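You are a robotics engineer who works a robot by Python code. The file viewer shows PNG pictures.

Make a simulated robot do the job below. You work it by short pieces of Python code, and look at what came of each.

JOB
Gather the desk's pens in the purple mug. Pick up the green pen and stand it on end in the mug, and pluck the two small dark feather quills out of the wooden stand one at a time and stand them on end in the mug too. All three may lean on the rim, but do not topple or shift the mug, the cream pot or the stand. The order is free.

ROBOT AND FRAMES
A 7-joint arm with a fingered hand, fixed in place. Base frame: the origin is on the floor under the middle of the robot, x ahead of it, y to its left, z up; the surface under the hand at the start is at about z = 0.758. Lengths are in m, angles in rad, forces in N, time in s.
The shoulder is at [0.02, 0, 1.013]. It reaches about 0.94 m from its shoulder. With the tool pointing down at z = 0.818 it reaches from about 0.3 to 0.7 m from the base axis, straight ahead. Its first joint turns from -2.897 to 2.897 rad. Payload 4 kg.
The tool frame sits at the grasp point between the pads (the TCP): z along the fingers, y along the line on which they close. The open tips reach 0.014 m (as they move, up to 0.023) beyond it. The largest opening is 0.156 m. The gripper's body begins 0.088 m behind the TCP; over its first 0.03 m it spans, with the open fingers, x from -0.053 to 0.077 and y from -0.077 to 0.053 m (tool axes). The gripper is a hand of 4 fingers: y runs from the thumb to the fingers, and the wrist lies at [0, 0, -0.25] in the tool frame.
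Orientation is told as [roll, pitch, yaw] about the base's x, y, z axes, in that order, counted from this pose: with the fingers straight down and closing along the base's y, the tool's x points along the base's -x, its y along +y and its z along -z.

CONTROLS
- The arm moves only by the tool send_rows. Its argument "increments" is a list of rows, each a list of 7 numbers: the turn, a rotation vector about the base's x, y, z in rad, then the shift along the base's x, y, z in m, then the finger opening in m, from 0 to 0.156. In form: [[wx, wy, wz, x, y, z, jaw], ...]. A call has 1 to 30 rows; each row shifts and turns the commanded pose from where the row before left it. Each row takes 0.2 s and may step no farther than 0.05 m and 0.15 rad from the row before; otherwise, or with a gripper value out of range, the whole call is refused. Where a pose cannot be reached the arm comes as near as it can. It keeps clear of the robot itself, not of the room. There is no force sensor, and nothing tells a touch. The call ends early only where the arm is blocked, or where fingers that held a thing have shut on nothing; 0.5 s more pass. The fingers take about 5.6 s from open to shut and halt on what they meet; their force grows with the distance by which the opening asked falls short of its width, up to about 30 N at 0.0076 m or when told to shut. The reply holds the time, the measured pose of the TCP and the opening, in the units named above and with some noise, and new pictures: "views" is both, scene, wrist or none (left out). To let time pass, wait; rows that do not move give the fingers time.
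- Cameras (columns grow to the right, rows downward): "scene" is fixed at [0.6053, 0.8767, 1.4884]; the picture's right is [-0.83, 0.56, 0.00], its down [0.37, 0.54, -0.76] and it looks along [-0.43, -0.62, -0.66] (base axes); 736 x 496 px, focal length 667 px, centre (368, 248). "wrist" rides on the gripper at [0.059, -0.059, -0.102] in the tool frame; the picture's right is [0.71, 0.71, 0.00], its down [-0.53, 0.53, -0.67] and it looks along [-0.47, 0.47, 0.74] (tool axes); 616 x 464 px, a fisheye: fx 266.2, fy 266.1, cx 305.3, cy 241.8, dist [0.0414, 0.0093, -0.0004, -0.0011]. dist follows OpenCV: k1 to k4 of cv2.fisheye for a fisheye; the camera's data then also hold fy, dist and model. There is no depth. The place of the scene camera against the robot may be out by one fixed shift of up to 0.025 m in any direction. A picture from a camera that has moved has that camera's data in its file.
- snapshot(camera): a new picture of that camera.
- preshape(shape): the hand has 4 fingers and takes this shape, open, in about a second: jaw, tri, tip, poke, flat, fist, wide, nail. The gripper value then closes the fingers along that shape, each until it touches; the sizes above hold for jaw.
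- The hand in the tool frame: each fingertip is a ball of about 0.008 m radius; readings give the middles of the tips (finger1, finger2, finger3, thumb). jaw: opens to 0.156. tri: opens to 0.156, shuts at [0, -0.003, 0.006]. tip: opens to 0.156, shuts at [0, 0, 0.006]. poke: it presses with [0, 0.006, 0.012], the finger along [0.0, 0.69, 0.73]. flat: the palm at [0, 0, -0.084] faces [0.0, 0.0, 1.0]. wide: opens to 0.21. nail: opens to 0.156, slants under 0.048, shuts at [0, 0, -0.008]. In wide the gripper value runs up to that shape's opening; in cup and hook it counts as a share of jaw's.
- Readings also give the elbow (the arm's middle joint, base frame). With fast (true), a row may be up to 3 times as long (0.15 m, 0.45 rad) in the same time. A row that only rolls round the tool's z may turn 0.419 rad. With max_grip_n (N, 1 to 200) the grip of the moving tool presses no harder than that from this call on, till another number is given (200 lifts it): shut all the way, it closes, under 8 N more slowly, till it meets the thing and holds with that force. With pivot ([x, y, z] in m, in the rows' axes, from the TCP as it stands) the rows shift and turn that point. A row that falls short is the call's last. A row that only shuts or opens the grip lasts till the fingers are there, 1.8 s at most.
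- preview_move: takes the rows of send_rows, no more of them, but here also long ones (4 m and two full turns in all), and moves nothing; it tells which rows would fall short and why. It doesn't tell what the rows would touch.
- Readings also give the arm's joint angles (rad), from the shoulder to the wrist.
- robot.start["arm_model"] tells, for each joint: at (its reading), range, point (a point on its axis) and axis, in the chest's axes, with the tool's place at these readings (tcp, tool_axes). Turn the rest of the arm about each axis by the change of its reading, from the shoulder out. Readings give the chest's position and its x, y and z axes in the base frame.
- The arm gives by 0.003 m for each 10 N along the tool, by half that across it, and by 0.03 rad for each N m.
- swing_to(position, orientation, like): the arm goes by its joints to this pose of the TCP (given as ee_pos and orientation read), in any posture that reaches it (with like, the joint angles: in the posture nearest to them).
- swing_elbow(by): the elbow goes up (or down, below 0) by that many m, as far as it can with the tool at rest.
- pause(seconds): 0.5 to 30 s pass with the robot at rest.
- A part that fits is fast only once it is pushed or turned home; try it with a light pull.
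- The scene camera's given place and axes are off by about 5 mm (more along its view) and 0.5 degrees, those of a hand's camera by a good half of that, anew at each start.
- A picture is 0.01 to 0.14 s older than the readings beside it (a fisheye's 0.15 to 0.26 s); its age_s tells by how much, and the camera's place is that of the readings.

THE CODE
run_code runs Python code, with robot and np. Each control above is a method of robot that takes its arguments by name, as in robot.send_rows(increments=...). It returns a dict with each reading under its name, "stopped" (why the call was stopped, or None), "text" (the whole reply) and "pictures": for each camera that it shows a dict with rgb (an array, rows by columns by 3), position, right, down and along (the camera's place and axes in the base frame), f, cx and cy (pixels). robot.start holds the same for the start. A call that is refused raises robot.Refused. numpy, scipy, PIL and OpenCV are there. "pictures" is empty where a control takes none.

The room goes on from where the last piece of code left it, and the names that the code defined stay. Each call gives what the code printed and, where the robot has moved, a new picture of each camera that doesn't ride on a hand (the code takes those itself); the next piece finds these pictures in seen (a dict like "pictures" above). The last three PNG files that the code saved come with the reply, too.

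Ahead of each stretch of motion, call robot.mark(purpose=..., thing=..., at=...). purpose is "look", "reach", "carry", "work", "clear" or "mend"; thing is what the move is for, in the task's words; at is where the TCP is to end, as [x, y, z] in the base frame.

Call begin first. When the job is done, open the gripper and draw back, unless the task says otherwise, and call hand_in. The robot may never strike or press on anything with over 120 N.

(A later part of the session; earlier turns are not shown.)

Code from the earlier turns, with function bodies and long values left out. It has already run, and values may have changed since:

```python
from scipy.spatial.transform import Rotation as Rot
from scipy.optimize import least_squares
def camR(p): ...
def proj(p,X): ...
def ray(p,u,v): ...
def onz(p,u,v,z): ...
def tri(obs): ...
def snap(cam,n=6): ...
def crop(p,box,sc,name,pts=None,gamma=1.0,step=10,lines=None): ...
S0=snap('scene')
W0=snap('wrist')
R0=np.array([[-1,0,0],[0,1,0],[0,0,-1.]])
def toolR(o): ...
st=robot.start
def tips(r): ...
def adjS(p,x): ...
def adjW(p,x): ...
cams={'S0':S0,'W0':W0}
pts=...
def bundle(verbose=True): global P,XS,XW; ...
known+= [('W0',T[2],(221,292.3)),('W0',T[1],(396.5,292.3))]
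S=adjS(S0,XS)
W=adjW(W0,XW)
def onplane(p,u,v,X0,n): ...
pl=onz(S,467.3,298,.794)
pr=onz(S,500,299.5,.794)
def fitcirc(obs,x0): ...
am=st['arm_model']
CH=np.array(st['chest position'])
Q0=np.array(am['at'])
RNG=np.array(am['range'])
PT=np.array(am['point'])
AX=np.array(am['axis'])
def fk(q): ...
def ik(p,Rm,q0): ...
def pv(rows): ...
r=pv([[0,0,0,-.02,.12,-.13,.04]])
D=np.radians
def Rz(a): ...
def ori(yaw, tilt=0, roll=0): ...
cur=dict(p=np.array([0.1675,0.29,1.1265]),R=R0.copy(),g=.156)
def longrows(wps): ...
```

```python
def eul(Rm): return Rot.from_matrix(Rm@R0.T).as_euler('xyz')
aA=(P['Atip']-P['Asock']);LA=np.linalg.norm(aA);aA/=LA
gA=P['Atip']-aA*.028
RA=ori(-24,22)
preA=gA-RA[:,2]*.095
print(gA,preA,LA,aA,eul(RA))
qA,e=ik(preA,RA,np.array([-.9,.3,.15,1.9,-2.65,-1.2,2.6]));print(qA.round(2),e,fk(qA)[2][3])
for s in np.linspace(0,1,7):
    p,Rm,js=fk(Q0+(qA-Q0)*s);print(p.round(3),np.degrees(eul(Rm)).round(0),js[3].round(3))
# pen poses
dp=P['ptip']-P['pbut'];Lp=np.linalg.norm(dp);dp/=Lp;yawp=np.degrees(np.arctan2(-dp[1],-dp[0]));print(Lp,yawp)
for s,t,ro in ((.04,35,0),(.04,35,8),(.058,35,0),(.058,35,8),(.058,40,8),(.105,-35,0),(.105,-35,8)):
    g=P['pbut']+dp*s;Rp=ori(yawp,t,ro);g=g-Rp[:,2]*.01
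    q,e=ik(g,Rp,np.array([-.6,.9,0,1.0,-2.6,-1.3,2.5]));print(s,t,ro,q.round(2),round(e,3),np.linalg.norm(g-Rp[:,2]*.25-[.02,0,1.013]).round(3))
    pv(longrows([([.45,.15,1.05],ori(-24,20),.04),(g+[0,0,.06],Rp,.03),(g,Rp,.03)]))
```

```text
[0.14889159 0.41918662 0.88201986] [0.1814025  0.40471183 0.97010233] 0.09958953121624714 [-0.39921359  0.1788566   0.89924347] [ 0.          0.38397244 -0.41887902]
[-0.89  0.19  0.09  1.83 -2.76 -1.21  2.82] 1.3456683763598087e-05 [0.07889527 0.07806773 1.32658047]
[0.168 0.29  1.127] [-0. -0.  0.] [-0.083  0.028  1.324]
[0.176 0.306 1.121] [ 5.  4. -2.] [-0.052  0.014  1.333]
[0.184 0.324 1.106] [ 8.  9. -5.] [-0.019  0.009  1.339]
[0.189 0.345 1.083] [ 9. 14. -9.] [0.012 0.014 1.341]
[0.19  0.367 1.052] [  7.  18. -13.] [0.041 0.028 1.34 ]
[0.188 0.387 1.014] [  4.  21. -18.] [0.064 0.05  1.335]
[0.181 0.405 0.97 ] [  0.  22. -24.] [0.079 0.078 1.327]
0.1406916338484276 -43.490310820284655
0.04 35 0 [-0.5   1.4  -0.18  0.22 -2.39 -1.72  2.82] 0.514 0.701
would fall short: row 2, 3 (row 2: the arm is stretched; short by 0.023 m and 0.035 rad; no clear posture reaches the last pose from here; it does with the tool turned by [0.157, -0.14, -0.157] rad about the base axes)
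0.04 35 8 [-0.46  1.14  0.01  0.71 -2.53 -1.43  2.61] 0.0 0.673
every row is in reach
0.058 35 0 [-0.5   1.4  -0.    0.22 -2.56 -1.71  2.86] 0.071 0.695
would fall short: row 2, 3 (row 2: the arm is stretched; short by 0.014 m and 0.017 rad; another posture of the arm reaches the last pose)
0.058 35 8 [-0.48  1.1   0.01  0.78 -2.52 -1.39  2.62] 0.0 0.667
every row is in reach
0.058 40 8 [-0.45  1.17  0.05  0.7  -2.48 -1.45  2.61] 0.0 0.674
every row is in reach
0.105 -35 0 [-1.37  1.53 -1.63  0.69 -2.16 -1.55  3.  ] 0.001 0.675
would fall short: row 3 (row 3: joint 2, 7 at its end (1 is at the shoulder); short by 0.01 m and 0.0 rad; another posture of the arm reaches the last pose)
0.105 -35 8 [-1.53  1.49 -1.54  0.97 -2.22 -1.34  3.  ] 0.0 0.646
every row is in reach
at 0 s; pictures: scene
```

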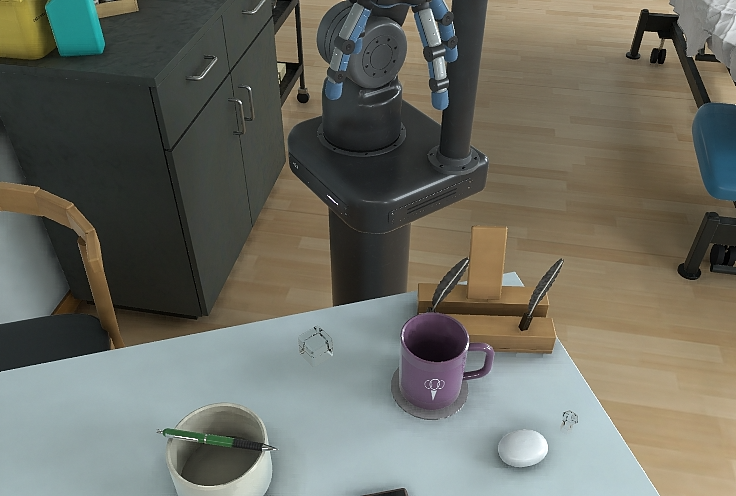

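```python
RA=ori(-24,25)
preA=gA-RA[:,2]*.14
qA,e=ik(preA,RA,np.array([-.9,.3,.15,1.9,-2.65,-1.2,2.6]));print(qA.round(2),e)
robot.mark(purpose='reach',thing='first quill',at=gA.tolist())
r=robot.preshape(shape='tip');print(r['fingertips'])
r=robot.swing_to(position=preA.tolist(),orientation=eul(RA).tolist(),like=qA.tolist());print(r['text'])
cur.update(p=preA.copy(),R=RA.copy())
r1=r;W1=snap('wrist');S1=snap('scene')
crop(W1,(0,0,616,464),2,'a.png',gamma=.8,step=40,pts=proj(adjW(W1,XW),list(P.values())))
```

```text
[-0.84  0.18  0.07  1.75 -2.72 -1.35  2.78] 1.421433782544316e-05
[[0.1075, -0.0002, -0.0061], [0.0, 0.0865, 0.0063], [-0.108, -0.0005, -0.0062], [-0.0005, -0.0862, 0.0062]]
clock: 3.5
ee_pos: [0.2035, 0.3952, 1.0094]
orientation: [-0.001, 0.441, -0.419]
finger_gap: 0.1555
shape: tip
fingertips: [[0.1143, 0.0002, -0.0105], [0.0, 0.0865, 0.0063], [-0.1135, 0.0003, -0.0111], [-0.0005, -0.0862, 0.0062]]
joint angles: [-0.819, 0.182, 0.089, 1.744, -2.721, -1.349, 2.775]
elbow: [0.0818, 0.0723, 1.3251]
chest position: [0.0005, -0.0003, 1.0137]
chest axes: [[1.0, 0.0, 0.0], [0.0, 1.0, 0.0], [0.0, 0.0, 1.0]]
at 4 s; pictures: scene, a.png
```

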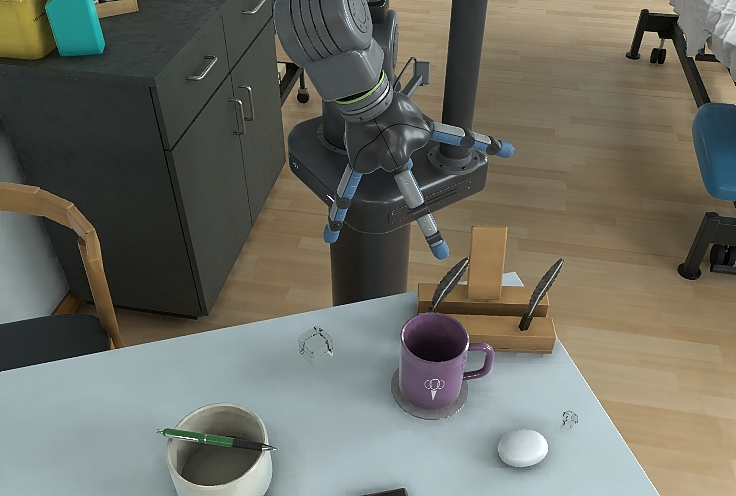

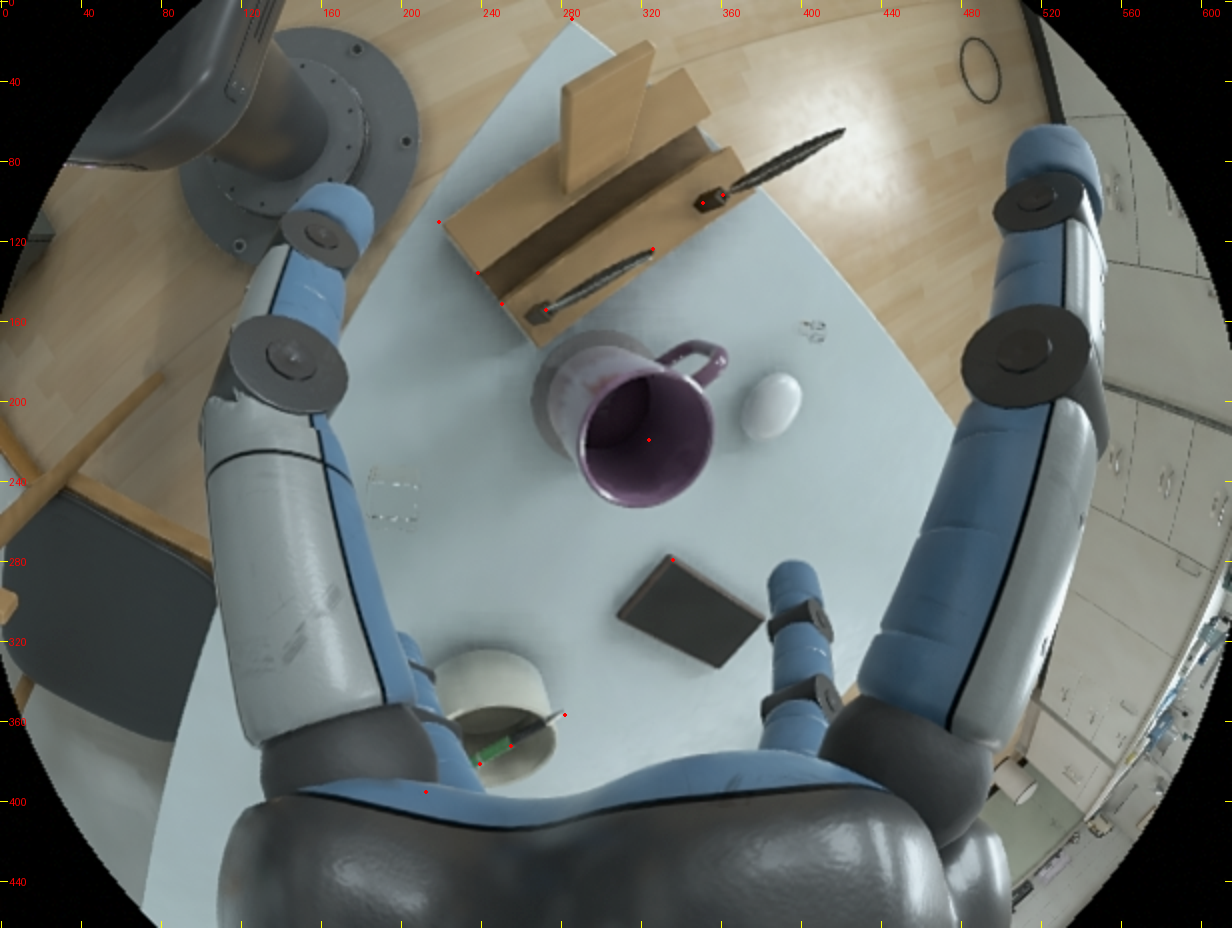

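```python
crop(W1,(250,50,430,180),7,'a.png',gamma=.7)
crop(W1,(260,160,370,260),10,'b.png',gamma=.45)
crop(S1,(310,120,530,280),6,'c.png',gamma=.8,pts=proj(adjS(S1,XS),tips(r1)))
print(proj(adjS(S1,XS),tips(r1)))
```

```text
[[505.35397398 150.38017405]
 [439.23265143 251.12473824]
 [329.54280498 235.46326751]
 [404.14972694 163.7610208 ]]
at 4 s; pictures: a.png, b.png, c.png
```

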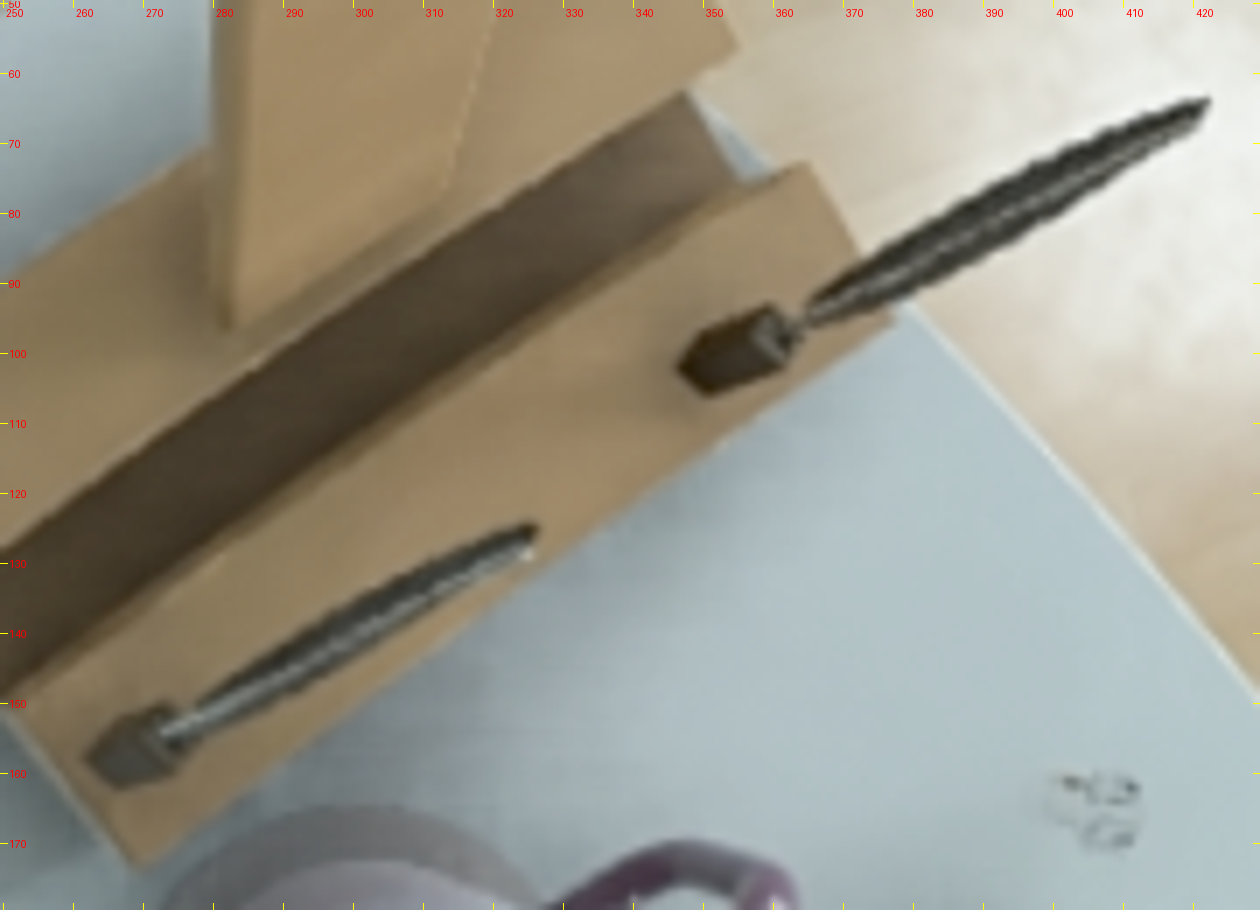

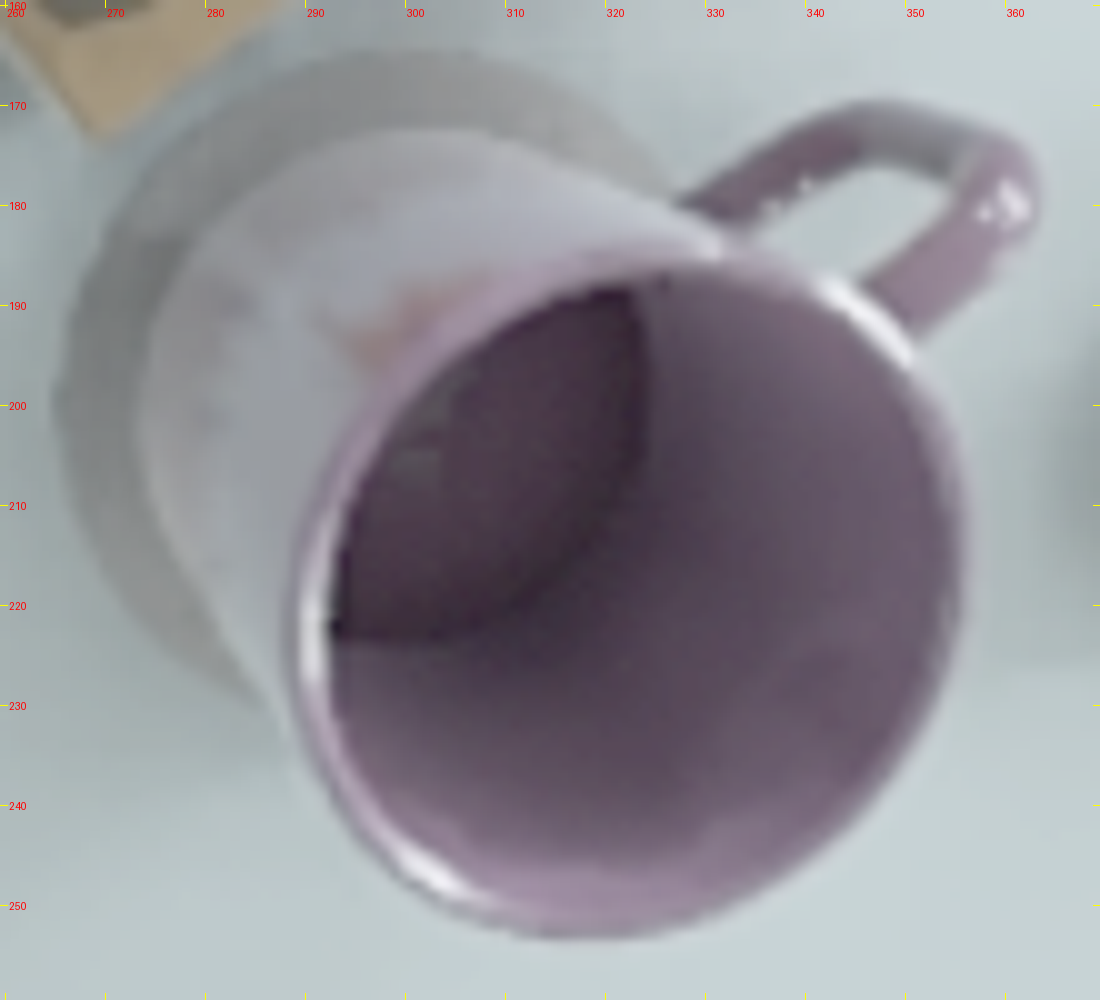

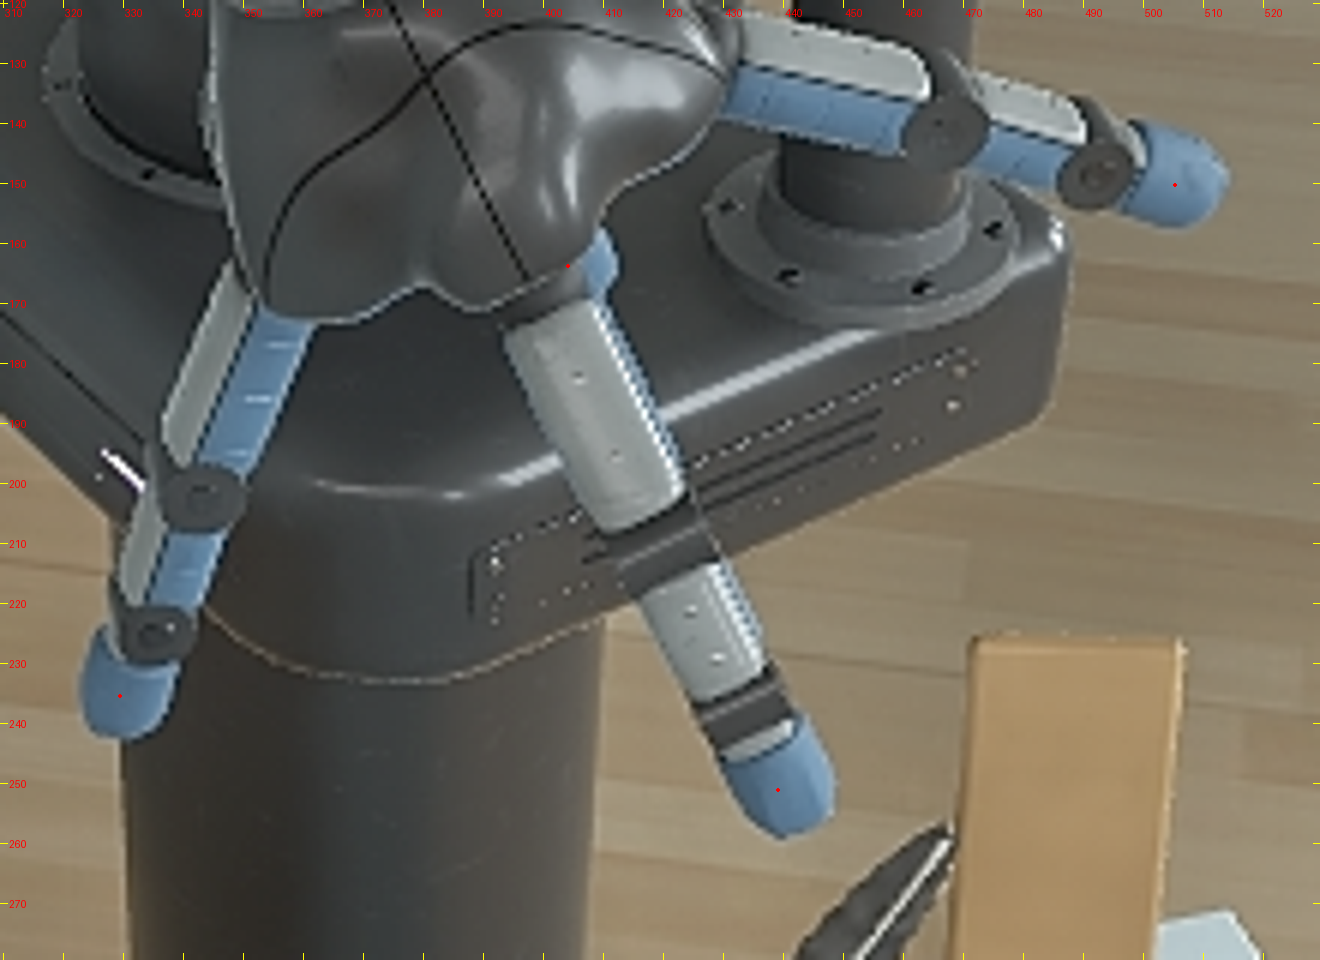

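```python
cams['W1']=W1
for n,uv in {'Atip':(326.3,125.3),'Asock':(272.6,154.4),'Bsock':(361.6,97.5),'Bbase':(351.3,101.3),'st3':(250.3,151.5),'mug':(323.7,219.3)}.items(): pts[n]['W1']=uv
pts['Btip']={'S0':(562,258.3),'W1':(422,64.2)}
pts['st4']={'S0':(555.3,337.3),'W1':(376.8,95.3)}
pts['st5']={'S0':(551.7,317.7),'W1':(364.8,72.5)}
pts['st6']={'S0':(548.3,304.2),'W1':(355,56)}
pts['st7']={'W0':(342.3,160.8),'W1':(269.8,173.8)}
T1=tips(r1);known+=[('S0',T1[0],(506.2,149.3)),('S0',T1[1],(440.3,251.3)),('S0',T1[2],(330.5,235))]
del pts['st6']
bundle()
S=adjS(S0,XS);Wa=adjW(W0,XW);Wb=adjW(W1,XW)
MUG=fitcirc([(S,400.3,335),(S,433,311.7),(S,468.5,339),(S,410,318.5),(S,458,320),(Wa,333,211),(Wa,355,229),(Wa,381.3,207),(Wa,358,189),(Wa,340,224),(Wa,374,222.5),(Wb,356.4,214),(Wb,318,253.7),(Wb,288,223),(Wb,345,241.3),(Wb,297,245),(Wb,340,186.3)],[.23,.475,.86,.04]);print(MUG);MUG=MUG[0]
for z in (.76,.765,.77,.775,.78):
    print(z,[round(np.linalg.norm(onz(Wb,u,v,z)[:2]-MUG[:2]),4) for u,v in [(323.5,190),(324.5,200),(320.5,211),(312,220),(302,223.5),(294,223.8)]])
print('inner rim',[round(np.linalg.norm(onz(Wb,u,v,.858)[:2]-MUG[:2]),4) for u,v in [(292.4,222),(300,200),(318,187.6),(330,186),(340,189.5),(294,234)]])
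from scipy.ndimage import map_coordinates
def width(p,a,b,s):
    X=a+(b-a)*s;u=proj(p,X)[0];t=proj(p,X+(b-a)*.01)[0]-u;t/=np.linalg.norm(t);n=np.array([-t[1],t[0]])
    k=np.linspace(-14,14,281);g=p['rgb'].astype(float)[...,0]
    v=np.mean([map_coordinates(g,[u[1]+k*n[1]+j*t[1],u[0]+k*n[0]+j*t[0]],order=1) for j in(-1,0,1)],0)
    lo=np.percentile(v,15);i0=np.argmax(v<(v[:25].mean()+lo)/2);i1=280-np.argmax(v[::-1]<(v[-25:].mean()+lo)/2)
    return X,u,n,k[i0],k[i1]
def vane(nm,views,ss):
    a,b=P[nm+'sock'],P[nm+'tip'];ax=(b-a)/np.linalg.norm(b-a)
    n0=np.cross(ax,[0,0,1]);n0/=np.linalg.norm(n0);w0=np.cross(n0,ax)
    print(nm,'len',np.linalg.norm(b-a),'lean',np.degrees(np.arccos(ax[2])),'head',np.degrees(np.arctan2(ax[1],ax[0])),'n0',n0.round(2),'w0',w0.round(2))
    for s in ss:
        for p in views:
            X,u,n,k0,k1=width(p,a,b,s);jw=(proj(p,X+w0*.001)[0]-u)@n;jn=(proj(p,X+n0*.001)[0]-u)@n
            print(s,'edges px',round(k0,1),round(k1,1),'px/mm along w',round(jw,3),'along n',round(jn,3))
vane('A',[S,Wa,Wb],(.62,.75));vane('B',[S,Wb],(.62,.75))
```

```text
XS [ 0.0055  0.0057 -0.0047  0.0017  0.0014 -0.0004] XW [-0.0035 -0.0001 -0.0003  0.0005  0.0032  0.0008]
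corner [-0.0226  0.3727  0.7581] {'S0': [0.2, -0.0], 'W0': [-0.2, 0.0]}
ptip [0.4615 0.4922 0.8387] {'S0': [0.0, 0.0], 'W0': [-0.1, 0.0]}
pbut [0.5634 0.3953 0.8397] {'S0': [0.0, 0.0], 'W0': [-0.0, 0.0]}
pring [0.522  0.4352 0.8393] {'S0': [-0.0, -0.0], 'W0': [0.0, -0.0]}
pgb [0.4989 0.4568 0.839 ] {'S0': [0.1, 0.1], 'W0': [-0.3, 0.1]}
Atip [0.1385 0.4245 0.9071] {'S0': [0.9, -0.0], 'W0': [-1.0, 0.5], 'W1': [-0.2, -0.2]}
Asock [0.1778 0.4061 0.8172] {'S0': [-0.0, -0.0], 'W0': [0.2, -0.2], 'W1': [-0.0, 0.2]}
Bsock [0.0761 0.4897 0.8189] {'S0': [0.2, -0.1], 'W0': [0.2, 0.2], 'W1': [-0.4, 0.1]}
Bbase [0.0796 0.4884 0.7957] {'S0': [0.2, -0.1], 'W0': [0.0, 0.2], 'W1': [-0.3, 0.0]}
st1 [0.1438 0.3341 0.7924] {'S0': [0.2, -0.0], 'W0': [-0.2, 0.0]}
st2 [0.1678 0.3643 0.7942] {'S0': [-0.2, 0.0], 'W0': [0.2, -0.0]}
st3 [0.1818 0.3834 0.7937] {'S0': [-0.0, -0.1], 'W0': [-0.1, -0.2], 'W1': [0.2, 0.1]}
phone [0.3487 0.5776 0.7679] {'S0': [0.0, 0.0], 'W0': [-0.0, 0.0]}
mug [0.2305 0.4742 0.858 ] {'S0': [0.0, -0.0], 'W0': [0.3, -0.3], 'W1': [-0.0, 0.3]}
Btip [0.0436 0.4968 0.9111] {'S0': [-0.1, 0.1], 'W1': [0.1, -0.1]}
st4 [0.0539 0.5247 0.7915] {'S0': [-0.3, 0.2], 'W1': [0.3, -0.2]}
st5 [0.0318 0.4965 0.7922] {'S0': [-0.4, 0.2], 'W1': [0.3, -0.3]}
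st7 [0.2021 0.4124 0.8014] {'W0': [0.5, -0.1], 'W1': [-0.3, 0.3]}
S0 [-0.4 -0.9]
S0 [ 0.3 -0.1]
S0 [ 0.3 -0.2]
S0 [0.  0.1]
W0 [ 0.3 -0.3]
W0 [ 0.1 -0.1]
S0 [-0.5  0.7]
S0 [-0.5 -0.5]
S0 [-0.5  0.4]
(array([0.2306, 0.4744, 0.8596, 0.0418]), array([ 0.0005, -0.0001,  0.0001, -0.0004,  0.0002,  0.0001,  0.0005,
       -0.    , -0.0004, -0.0003,  0.0014, -0.001 , -0.0001,  0.0003,
       -0.0012, -0.    ,  0.0002]))
0.76 [np.float64(0.039), np.float64(0.0394), np.float64(0.0392), np.float64(0.0394), np.float64(0.0383), np.float64(0.0384)]
0.765 [np.float64(0.0375), np.float64(0.0374), np.float64(0.0367), np.float64(0.037), np.float64(0.0364), np.float64(0.0369)]
0.77 [np.float64(0.0361), np.float64(0.0353), np.float64(0.0343), np.float64(0.0346), np.float64(0.0345), np.float64(0.0356)]
0.775 [np.float64(0.0348), np.float64(0.0333), np.float64(0.0318), np.float64(0.0322), np.float64(0.0326), np.float64(0.0343)]
0.78 [np.float64(0.0336), np.float64(0.0313), np.float64(0.0294), np.float64(0.0298), np.float64(0.0309), np.float64(0.0332)]
inner rim [np.float64(0.0367), np.float64(0.0376), np.float64(0.0383), np.float64(0.0391), np.float64(0.0388), np.float64(0.0375)]
A len 0.0998179547535578 lean 25.764408089951047 head 154.8626337095055 n0 [ 0.42  0.91 -0.  ] w0 [ 0.82 -0.38  0.43]
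0.62 edges px -8.9 4.8 px/mm along w -0.609 along n 0.456
0.62 edges px -4.8 5.7 px/mm along w 0.473 along n 0.477
0.62 edges px -3.6 3.7 px/mm along w 0.376 along n 0.964
0.75 edges px -7.4 4.9 px/mm along w -0.614 along n 0.46
0.75 edges px -4.2 4.7 px/mm along w 0.485 along n 0.49
0.75 edges px -3.4 3.2 px/mm along w 0.392 along n 1.005
B len 0.09801243625980437 lean 19.838527353479723 head 167.81976103348504 n0 [ 0.21  0.98 -0.  ] w0 [ 0.92 -0.2   0.34]
0.62 edges px -7.6 3.9 px/mm along w -0.482 along n 0.621
0.62 edges px -4.0 4.3 px/mm along w 0.455 along n 0.815
0.75 edges px -6.0 4.2 px/mm along w -0.486 along n 0.625
0.75 edges px -3.7 3.8 px/mm along w 0.47 along n 0.842
at 4 s; pictures: none, as the robot has not moved
```

```python
def mkrows(wps,v=.025,w=.11,gs=.0058,nmin=3,blend=0):
    # wps: (p,R,g); polyline, eased at both ends, corners optionally rounded
    ps=[cur['p']]+[np.array(x[0],float) for x in wps];Rs=[cur['R']]+[x[1] for x in wps];G=[cur['g']]+[x[2] for x in wps]
    dur=[]
    for i,x in enumerate(wps):
        vv=x[3] if len(x)>3 else v
        dur.append(max(np.linalg.norm(ps[i+1]-ps[i])/vv,Rot.from_matrix(Rs[i+1]@Rs[i].T).magnitude()/w,abs(G[i+1]-G[i])/gs,1e-3))
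    Tt=np.r_[0,np.cumsum(dur)];n=max(nmin,int(np.ceil(Tt[-1]))+1)
    wt=np.ones(n)
    if n>=3: wt[0]=wt[-1]=.5
    ts=np.cumsum(wt)/wt.sum()*Tt[-1]
    def at(t):
        t=min(max(t,0),Tt[-1]);i=min(np.searchsorted(Tt,t,side='right')-1,len(dur)-1);s=(t-Tt[i])/dur[i]
        return ps[i]+(ps[i+1]-ps[i])*s,Rot.from_rotvec(Rot.from_matrix(Rs[i+1]@Rs[i].T).as_rotvec()*s).as_matrix()@Rs[i],G[i]+(G[i+1]-G[i])*s
    rows=[];poses=[];p,Rm=ps[0],Rs[0]
    for t in ts:
        q,R2,g=at(t);b=min(blend,t,Tt[-1]-t)
        if b>1e-6: q=np.mean([at(t+k*b)[0] for k in np.linspace(-1,1,7)],0)
        rows.append([float(x) for x in np.r_[Rot.from_matrix(R2@Rm.T).as_rotvec(),q-p,min(max(g,0),.156)]]);p,Rm=q,R2;poses.append((q,R2,g))
    return rows,poses
def show(r): print({k:r.get(k) for k in('stopped','clock','ee_pos','orientation','finger_gap','fingertips','joint angles','elbow')})
def go(wps,grip=None,**kw):
    rows,poses=mkrows(wps,**kw)
    for i in range(0,len(rows),30):
        t=robot.preview_move(increments=rows[i:i+30])['text']
        if 'every row is in reach' not in t: print('NOT MOVED',t);return None
        r=robot.send_rows(increments=rows[i:i+30],**({} if grip is None else {'max_grip_n':grip}))
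        q,R2,g=poses[min(i+30,len(rows))-1];cur.update(p=q,R=R2,g=g)
        if r['stopped']: print(r['text']);cur.update(p=np.array(r['ee_pos']),R=toolR(r['orientation']));break
    show(r);print('err',(np.array(r['ee_pos'])-cur['p']).round(4));return r
aA=(P['Atip']-P['Asock']);aA/=np.linalg.norm(aA)
gA=P['Atip']-aA*.028+np.array([.82,-.38,.43])*.0015
tA=gA-RA[:,2]*.006
robot.mark(purpose='reach',thing='first quill',at=tA.tolist())
r2=go([(tA-RA[:,2]*.02,RA,.03),(tA,RA,.026,.008)])
W2=snap('wrist');S2=snap('scene')
crop(W2,(170,100,450,330),4,'a.png',gamma=.7,step=20,pts=proj(adjW(W2,XW),list(P.values())+[gA]+list(tips(r2))))
crop(S2,(370,170,580,380),5,'b.png',gamma=.7,pts=proj(adjS(S2,XS),list(tips(r2))+[gA]))
```

```text
{'stopped': None, 'clock': 9.3, 'ee_pos': [0.1534, 0.4175, 0.8867], 'orientation': [0.0, 0.44, -0.416], 'finger_gap': 0.0288, 'fingertips': [[0.1097, 0.0005, -0.0075], [0.0003, 0.0211, 0.0059], [-0.1105, -0.0005, -0.0068], [-0.0003, -0.022, 0.0068]], 'joint angles': [-0.897, 0.309, 0.138, 1.943, -2.669, -1.004, 2.738], 'elbow': [0.1002, 0.1078, 1.3117]}
err [ 0.0003 -0.0003 -0.0013]
at 9 s; pictures: scene, a.png, b.png
```

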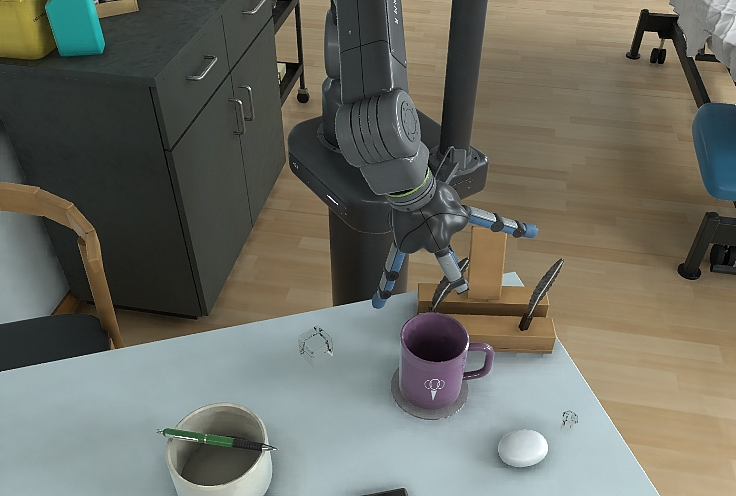

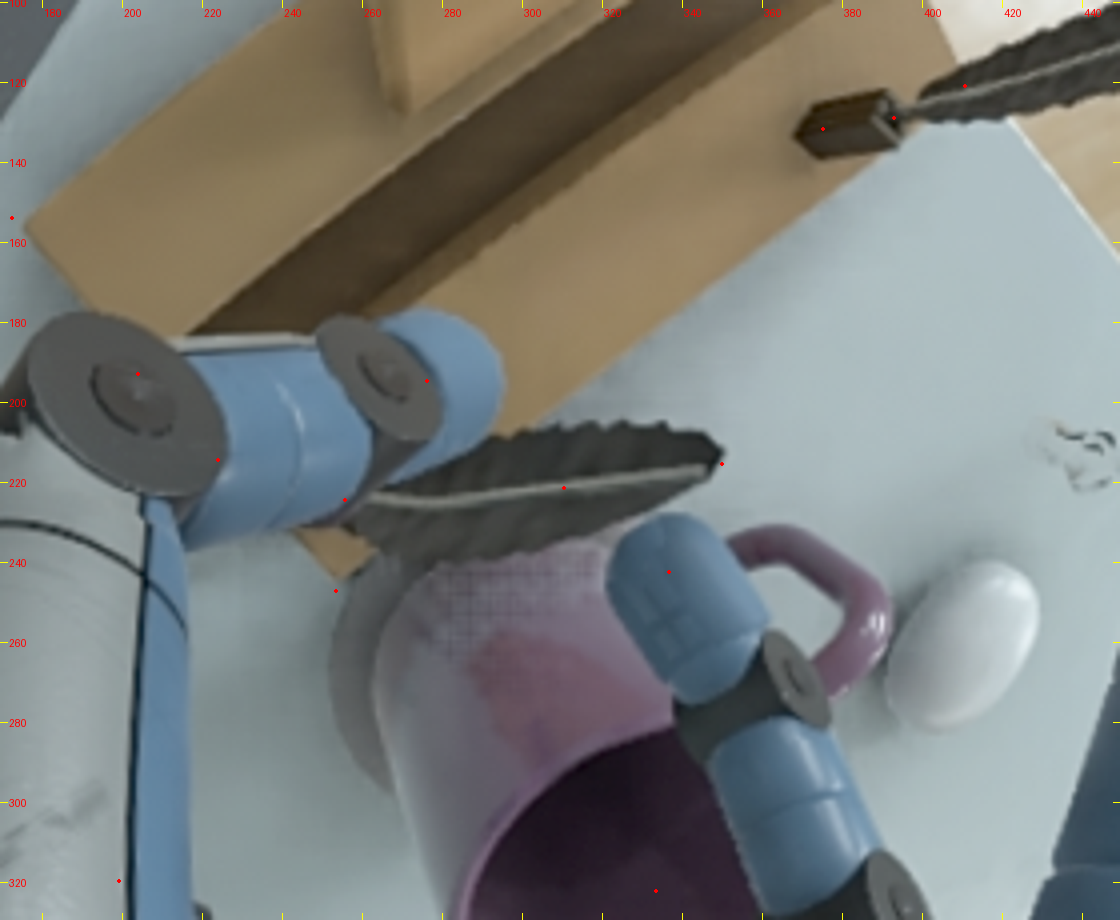

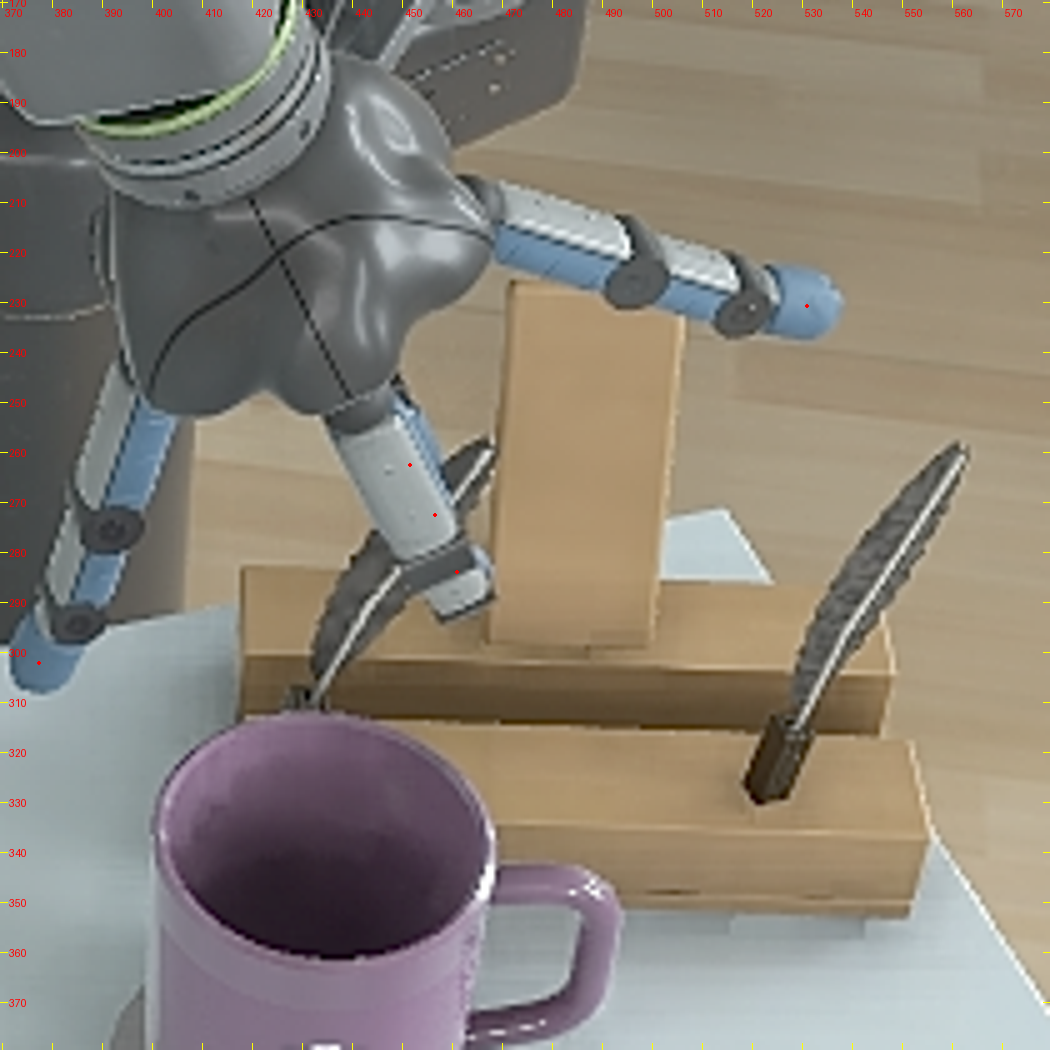

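```python
for z in (.7945,):
    b0=onz(Wa,346.8,149.8,z);b1=onz(Wb,266.3,158.3,z);print(b0,b1,P['Asock']-b0,P['Asock']-b1)
nA=np.array([.42,.91,0])
sh=[onplane(S,u,v,P['Asock'],nA) for u,v in [(432,309.5),(437,300.5),(443,290.5),(451,280.5),(459,270),(467,259.5)]]
for a,b in zip(sh,sh[1:]): print(a.round(4),np.degrees(np.arccos((b-a)[2]/np.linalg.norm(b-a))).round(1))
r3=robot.send_rows(increments=[[0,0,0,0,0,0,0.0],[0,0,0,0,0,0,0.0]],max_grip_n=8);cur['g']=0.;show(r3)
W3=snap('wrist');S3=snap('scene')
crop(W3,(220,80,520,300),4,'a.png',gamma=.7,step=20,pts=proj(adjW(W3,XW),[P['Atip'],P['Btip'],gA]+list(tips(r3))))
crop(S3,(400,230,520,330),8,'b.png',gamma=.7)
```

```text
[0.18486078 0.40429184 0.7945    ] [0.18475838 0.40443341 0.7945    ] [-0.00709006  0.00180913  0.0227008 ] [-0.00698766  0.00166755  0.0227008 ]
[0.1768 0.4065 0.817 ] 19.5
[0.1715 0.409  0.8336] 21.3
[0.1651 0.4119 0.8516] 29.4
[0.1564 0.416  0.8687] 27.9
[0.1479 0.4199 0.8863] 27.9
{'stopped': None, 'clock': 11.3, 'ee_pos': [0.1528, 0.4194, 0.8865], 'orientation': [0.0, 0.44, -0.416], 'finger_gap': 0.0019, 'fingertips': [[0.0999, 0.0, 0.0007], [0.0001, 0.0096, 0.0064], [-0.1004, 0.0005, 0.0003], [0.0007, -0.0062, 0.0062]], 'joint angles': [-0.899, 0.309, 0.138, 1.943, -2.669, -1.004, 2.74], 'elbow': [0.0995, 0.1104, 1.3099]}
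at 11 s; pictures: scene, a.png, b.png
```

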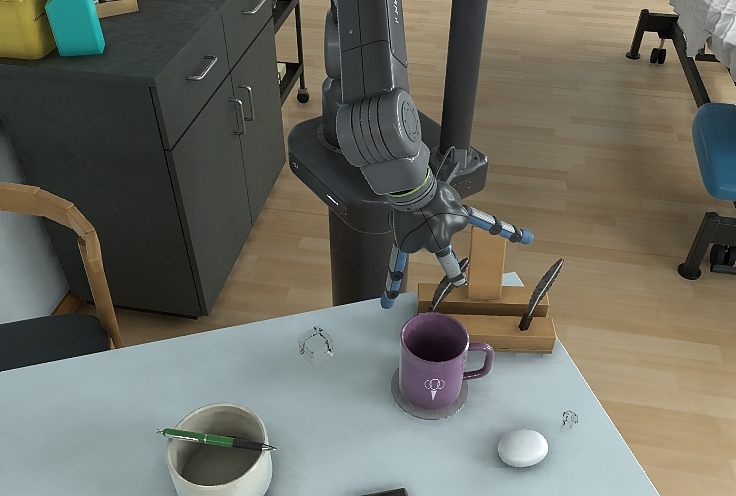

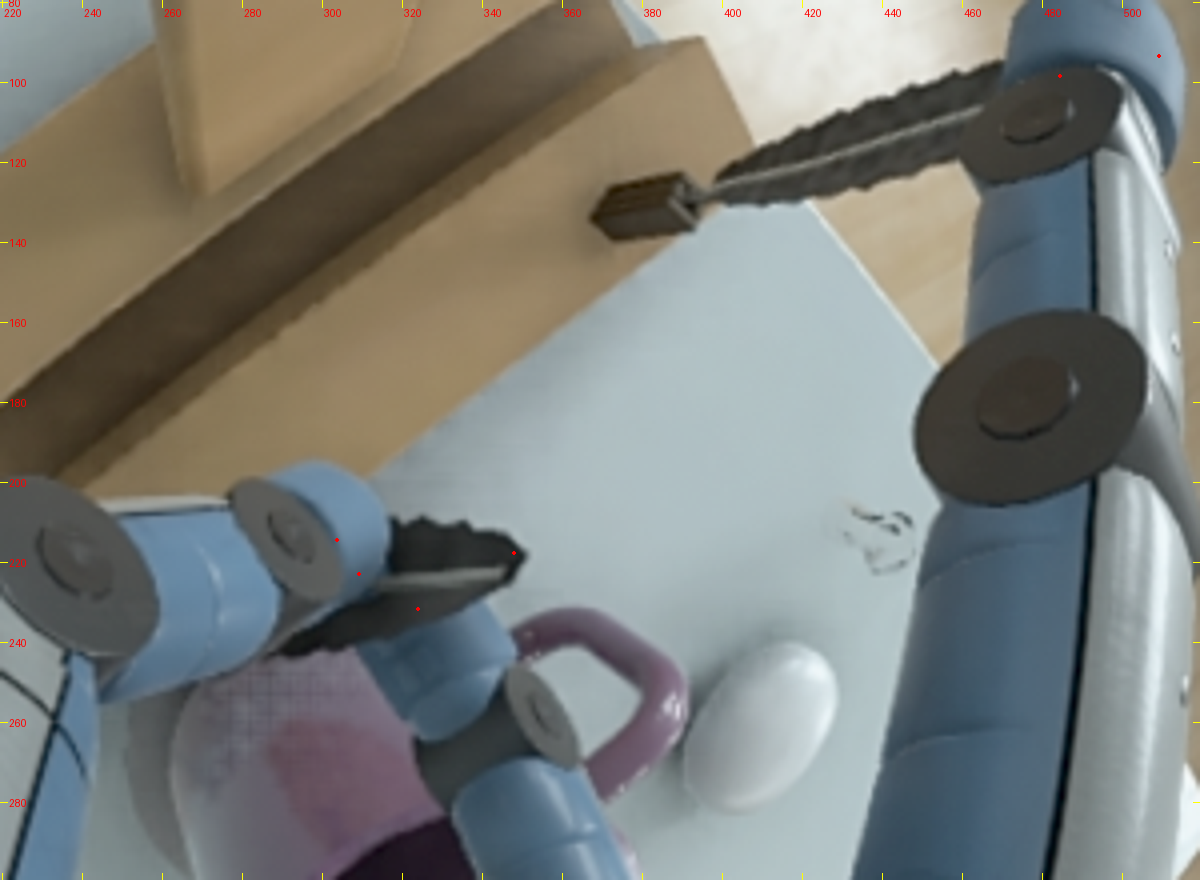

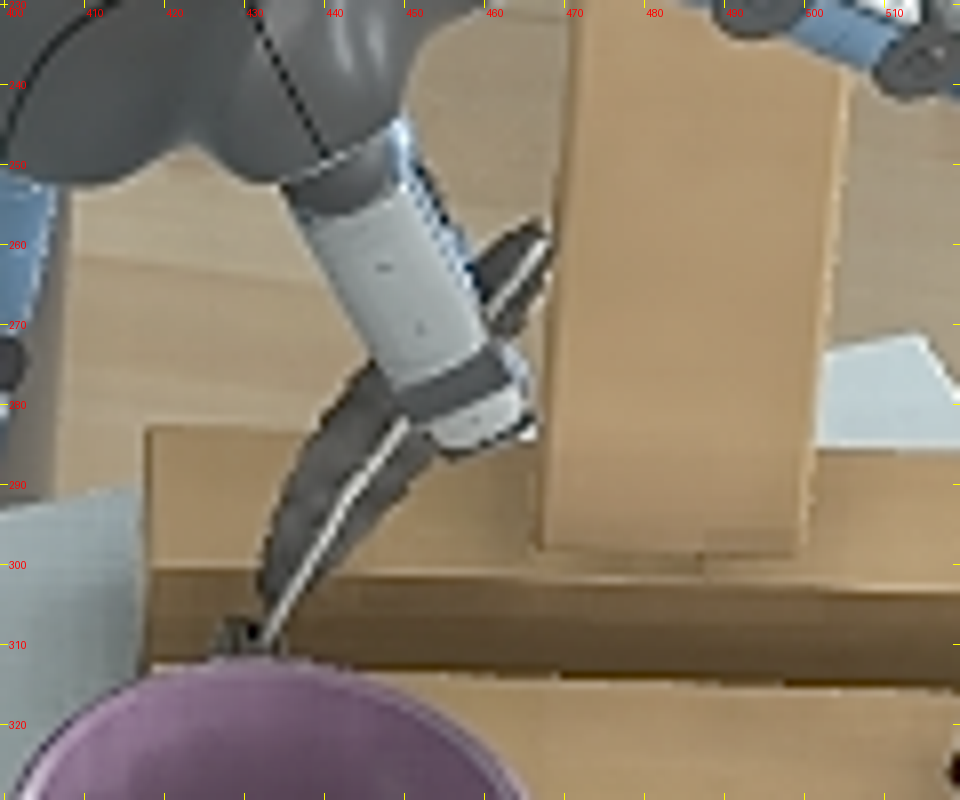

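```python
uA=np.array([np.sin(D(17))*np.cos(D(163)),np.sin(D(17))*np.sin(D(163)),np.cos(D(17))])
p1=tA+uA*.034;p2=p1+[0.008,0.008,.055]
robot.mark(purpose='carry',thing='first quill',at=[0.226,0.476,0.875])
r4=go([(p1,RA,0.,.007),(p2,RA,0.,.016)],blend=1)
W4=snap('wrist');S4=snap('scene')
crop(W4,(120,60,520,360),3,'a.png',gamma=.7,step=20)
crop(S4,(385,180,525,330),7,'b.png',gamma=.7)
```

```text
{'stopped': None, 'clock': 13.8, 'ee_pos': [0.1543, 0.4292, 0.9743], 'orientation': [0.002, 0.44, -0.416], 'finger_gap': 0.0019, 'fingertips': [[0.0961, 0.0003, 0.0024], [0.0001, 0.0096, 0.0064], [-0.0973, 0.0004, 0.002], [-0.0006, -0.0058, 0.0052]], 'joint angles': [-0.916, 0.213, 0.131, 1.805, -2.702, -1.21, 2.859], 'elbow': [0.0809, 0.0847, 1.3239]}
err [ 0.0027  0.0005 -0.0012]
at 14 s; pictures: scene, a.png, b.png
```

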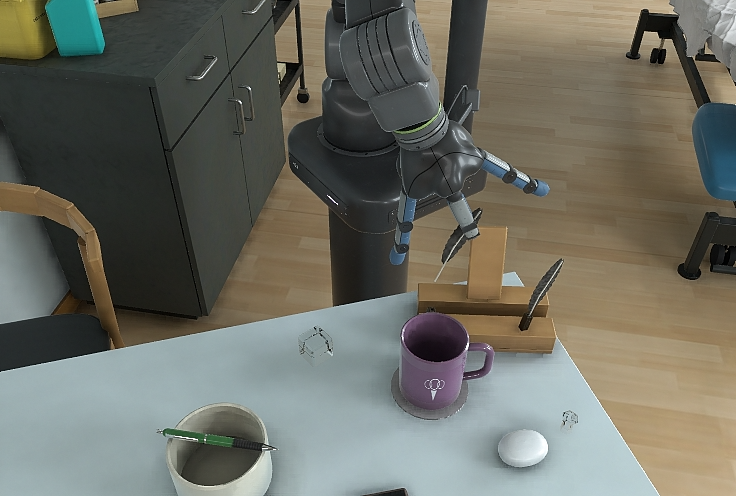

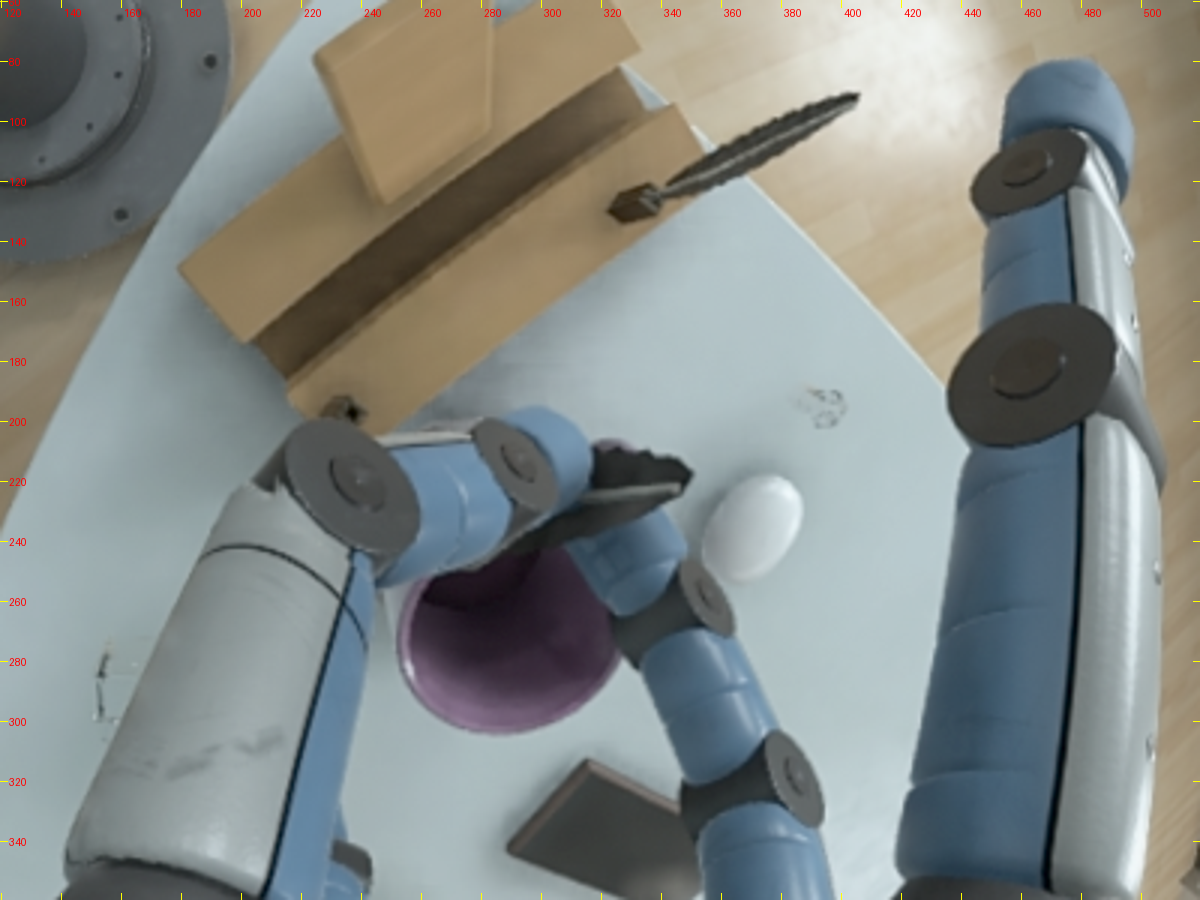

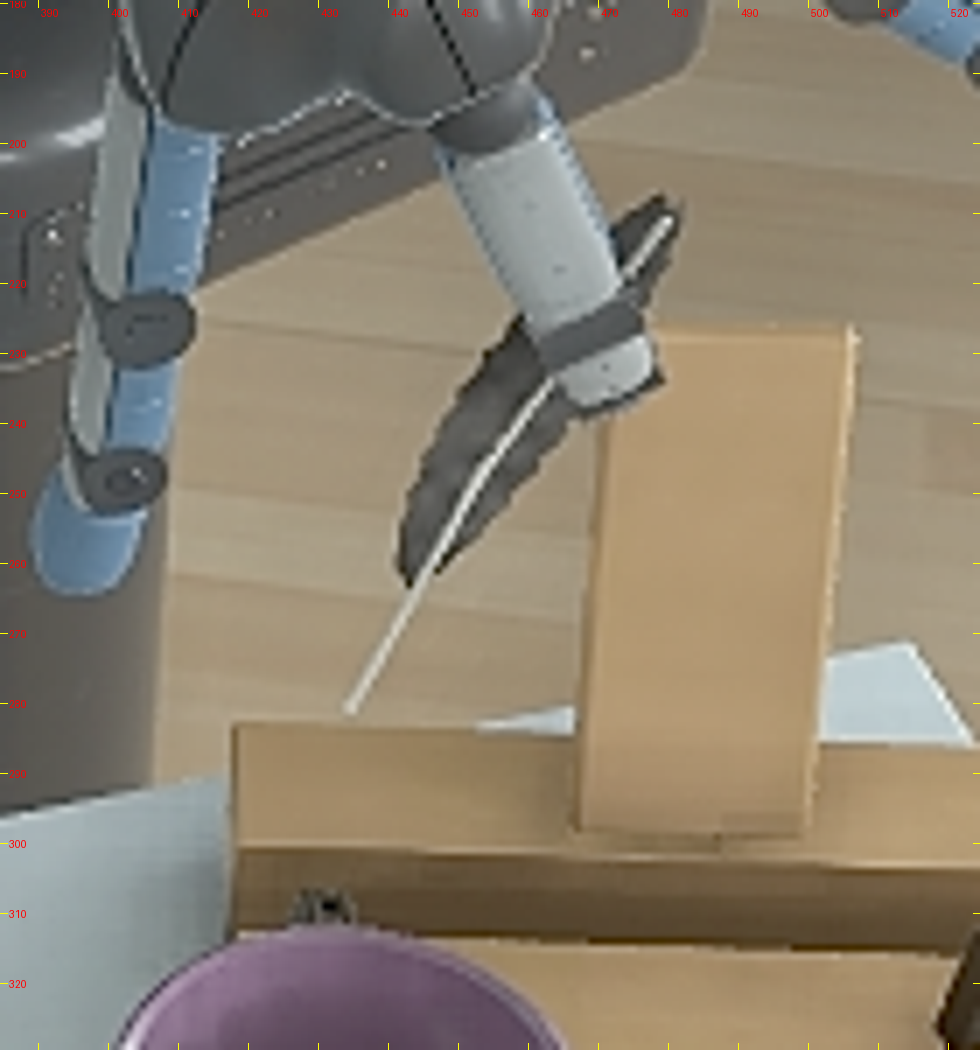

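```python
def totool(r,X): return (np.array(X)-r['ee_pos'])@toolR(r['orientation'])
R4=toolR(r4['orientation']);tcp4=W4['position']-R4@(totool(r4,W4['position'])*0+np.array([.059,-.059,-.102]))
print(tcp4,r4['ee_pos'],cur['p'])
c4=cur['p']+R4[:,1]*.002
nib=onplane(S,434.3,281.3,c4,R4[:,1]);top=onplane(S,480.3,208.5,c4,R4[:,1])
nibA=(nib-cur['p'])@R4;topA=(top-cur['p'])@R4;print(nib,nibA,topA,np.linalg.norm(nib-top),proj(adjW(W4,XW),[nib,top]))
print(tri([(S,480.3,208.5),(adjW(W4,XW),350.5,217.5)]))
def handpts(p,Rm,gap,side=None):
    y=.008+gap/2;sx=side or min(.097+gap*.45,.114);sz=.002-(sx-.097)*.75
    ch=[[(0,s*y,.006),(0,s*(.022+gap*.42),-.008),(0,s*(.039+gap*.25),-.039),(0,s*.043,-.089)] for s in(1,-1)]+[[(s*sx,0,sz),(s*(sx-.007),0,sz-.018),(s*(sx*.78),0,-.05),(s*.043,0,-.089)] for s in (1,-1)]
    out=[]
    for c in ch:
        c=np.array(c);out.append(np.concatenate([np.linspace(a,b,8) for a,b in zip(c,c[1:])])@Rm.T+p)
    return out
def cupclear(X,c=None,ri=.0375):
    c=MUG if c is None else c
    r=np.linalg.norm(X[:,:2]-c[:2],axis=1);dr=np.maximum(np.maximum(ri-r,r-c[3]),0);dz=np.maximum(X[:,2]-c[2],0);return np.hypot(dr,dz).min()
RmA=ori(5,34);h=np.array([np.cos(D(185)),np.sin(D(185)),0]);M3=np.r_[MUG[:2],0]
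pinA=M3+h*.010+[0,-.003,.863];endA=pinA-RmA[:,2]*.006
print('nib',endA+RmA@nibA-M3,'top',endA+RmA@topA-M3)
for g in (0.002,.022): print([round(cupclear(X)-.01,4) for X in handpts(endA,RmA,g)],min(X[:,2].min() for X in handpts(endA,RmA,g)))
wA=[(endA+[0,0,.112],RmA,0.,.02),(endA+[0,0,.02],RmA,0.,.018),(endA,RmA,0.,.008)]
rows,poses=mkrows(wA,blend=1.2);pv(rows)
for q,R2,g in poses: print((q+R2@nibA-M3).round(3),round(cupclear(np.linspace(q+R2@nibA,q+R2@topA,20)),3))
```

```text
[0.15325786 0.42981961 0.97369185] [0.1543, 0.4292, 0.9743] [0.15155022 0.42866673 0.97547647]
[0.18591385 0.41582066 0.88304992] [-0.07250375  0.002       0.0680276 ] [ 0.01969214  0.002      -0.0125087 ] 0.12241804104175451 [[250.22918956 225.36325355]
 [351.19715682 222.81559998]]
(array([0.13933931, 0.43465299, 0.99403032]), [[0.4, -0.1], [-0.9, 0.6]])
nib [1.51899375e-02 3.36587009e-04 7.71033209e-01] top [-0.01608911 -0.00239998  0.88935611]
[np.float64(0.0131), np.float64(0.0089), np.float64(0.0678), np.float64(0.0218)] 0.8121307654019086
[np.float64(0.007), np.float64(0.0026), np.float64(0.0786), np.float64(0.033)] 0.8126940328854184
every row is in reach
[-0.038 -0.053  0.883] 0.033
[-0.026 -0.041  0.883] 0.024
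[-0.014 -0.029  0.883] 0.024
[-0.002 -0.017  0.883] 0.031
[ 0.007 -0.007  0.88 ] 0.034
[ 0.013 -0.001  0.872] 0.028
[0.015 0.    0.858] 0.022
[0.015 0.    0.841] 0.022
[0.015 0.    0.823] 0.022
[0.015 0.    0.807] 0.022
[0.015 0.    0.793] 0.022
[0.015 0.    0.783] 0.022
[0.015 0.    0.775] 0.022
[0.015 0.    0.771] 0.022
at 14 s; pictures: scene
```

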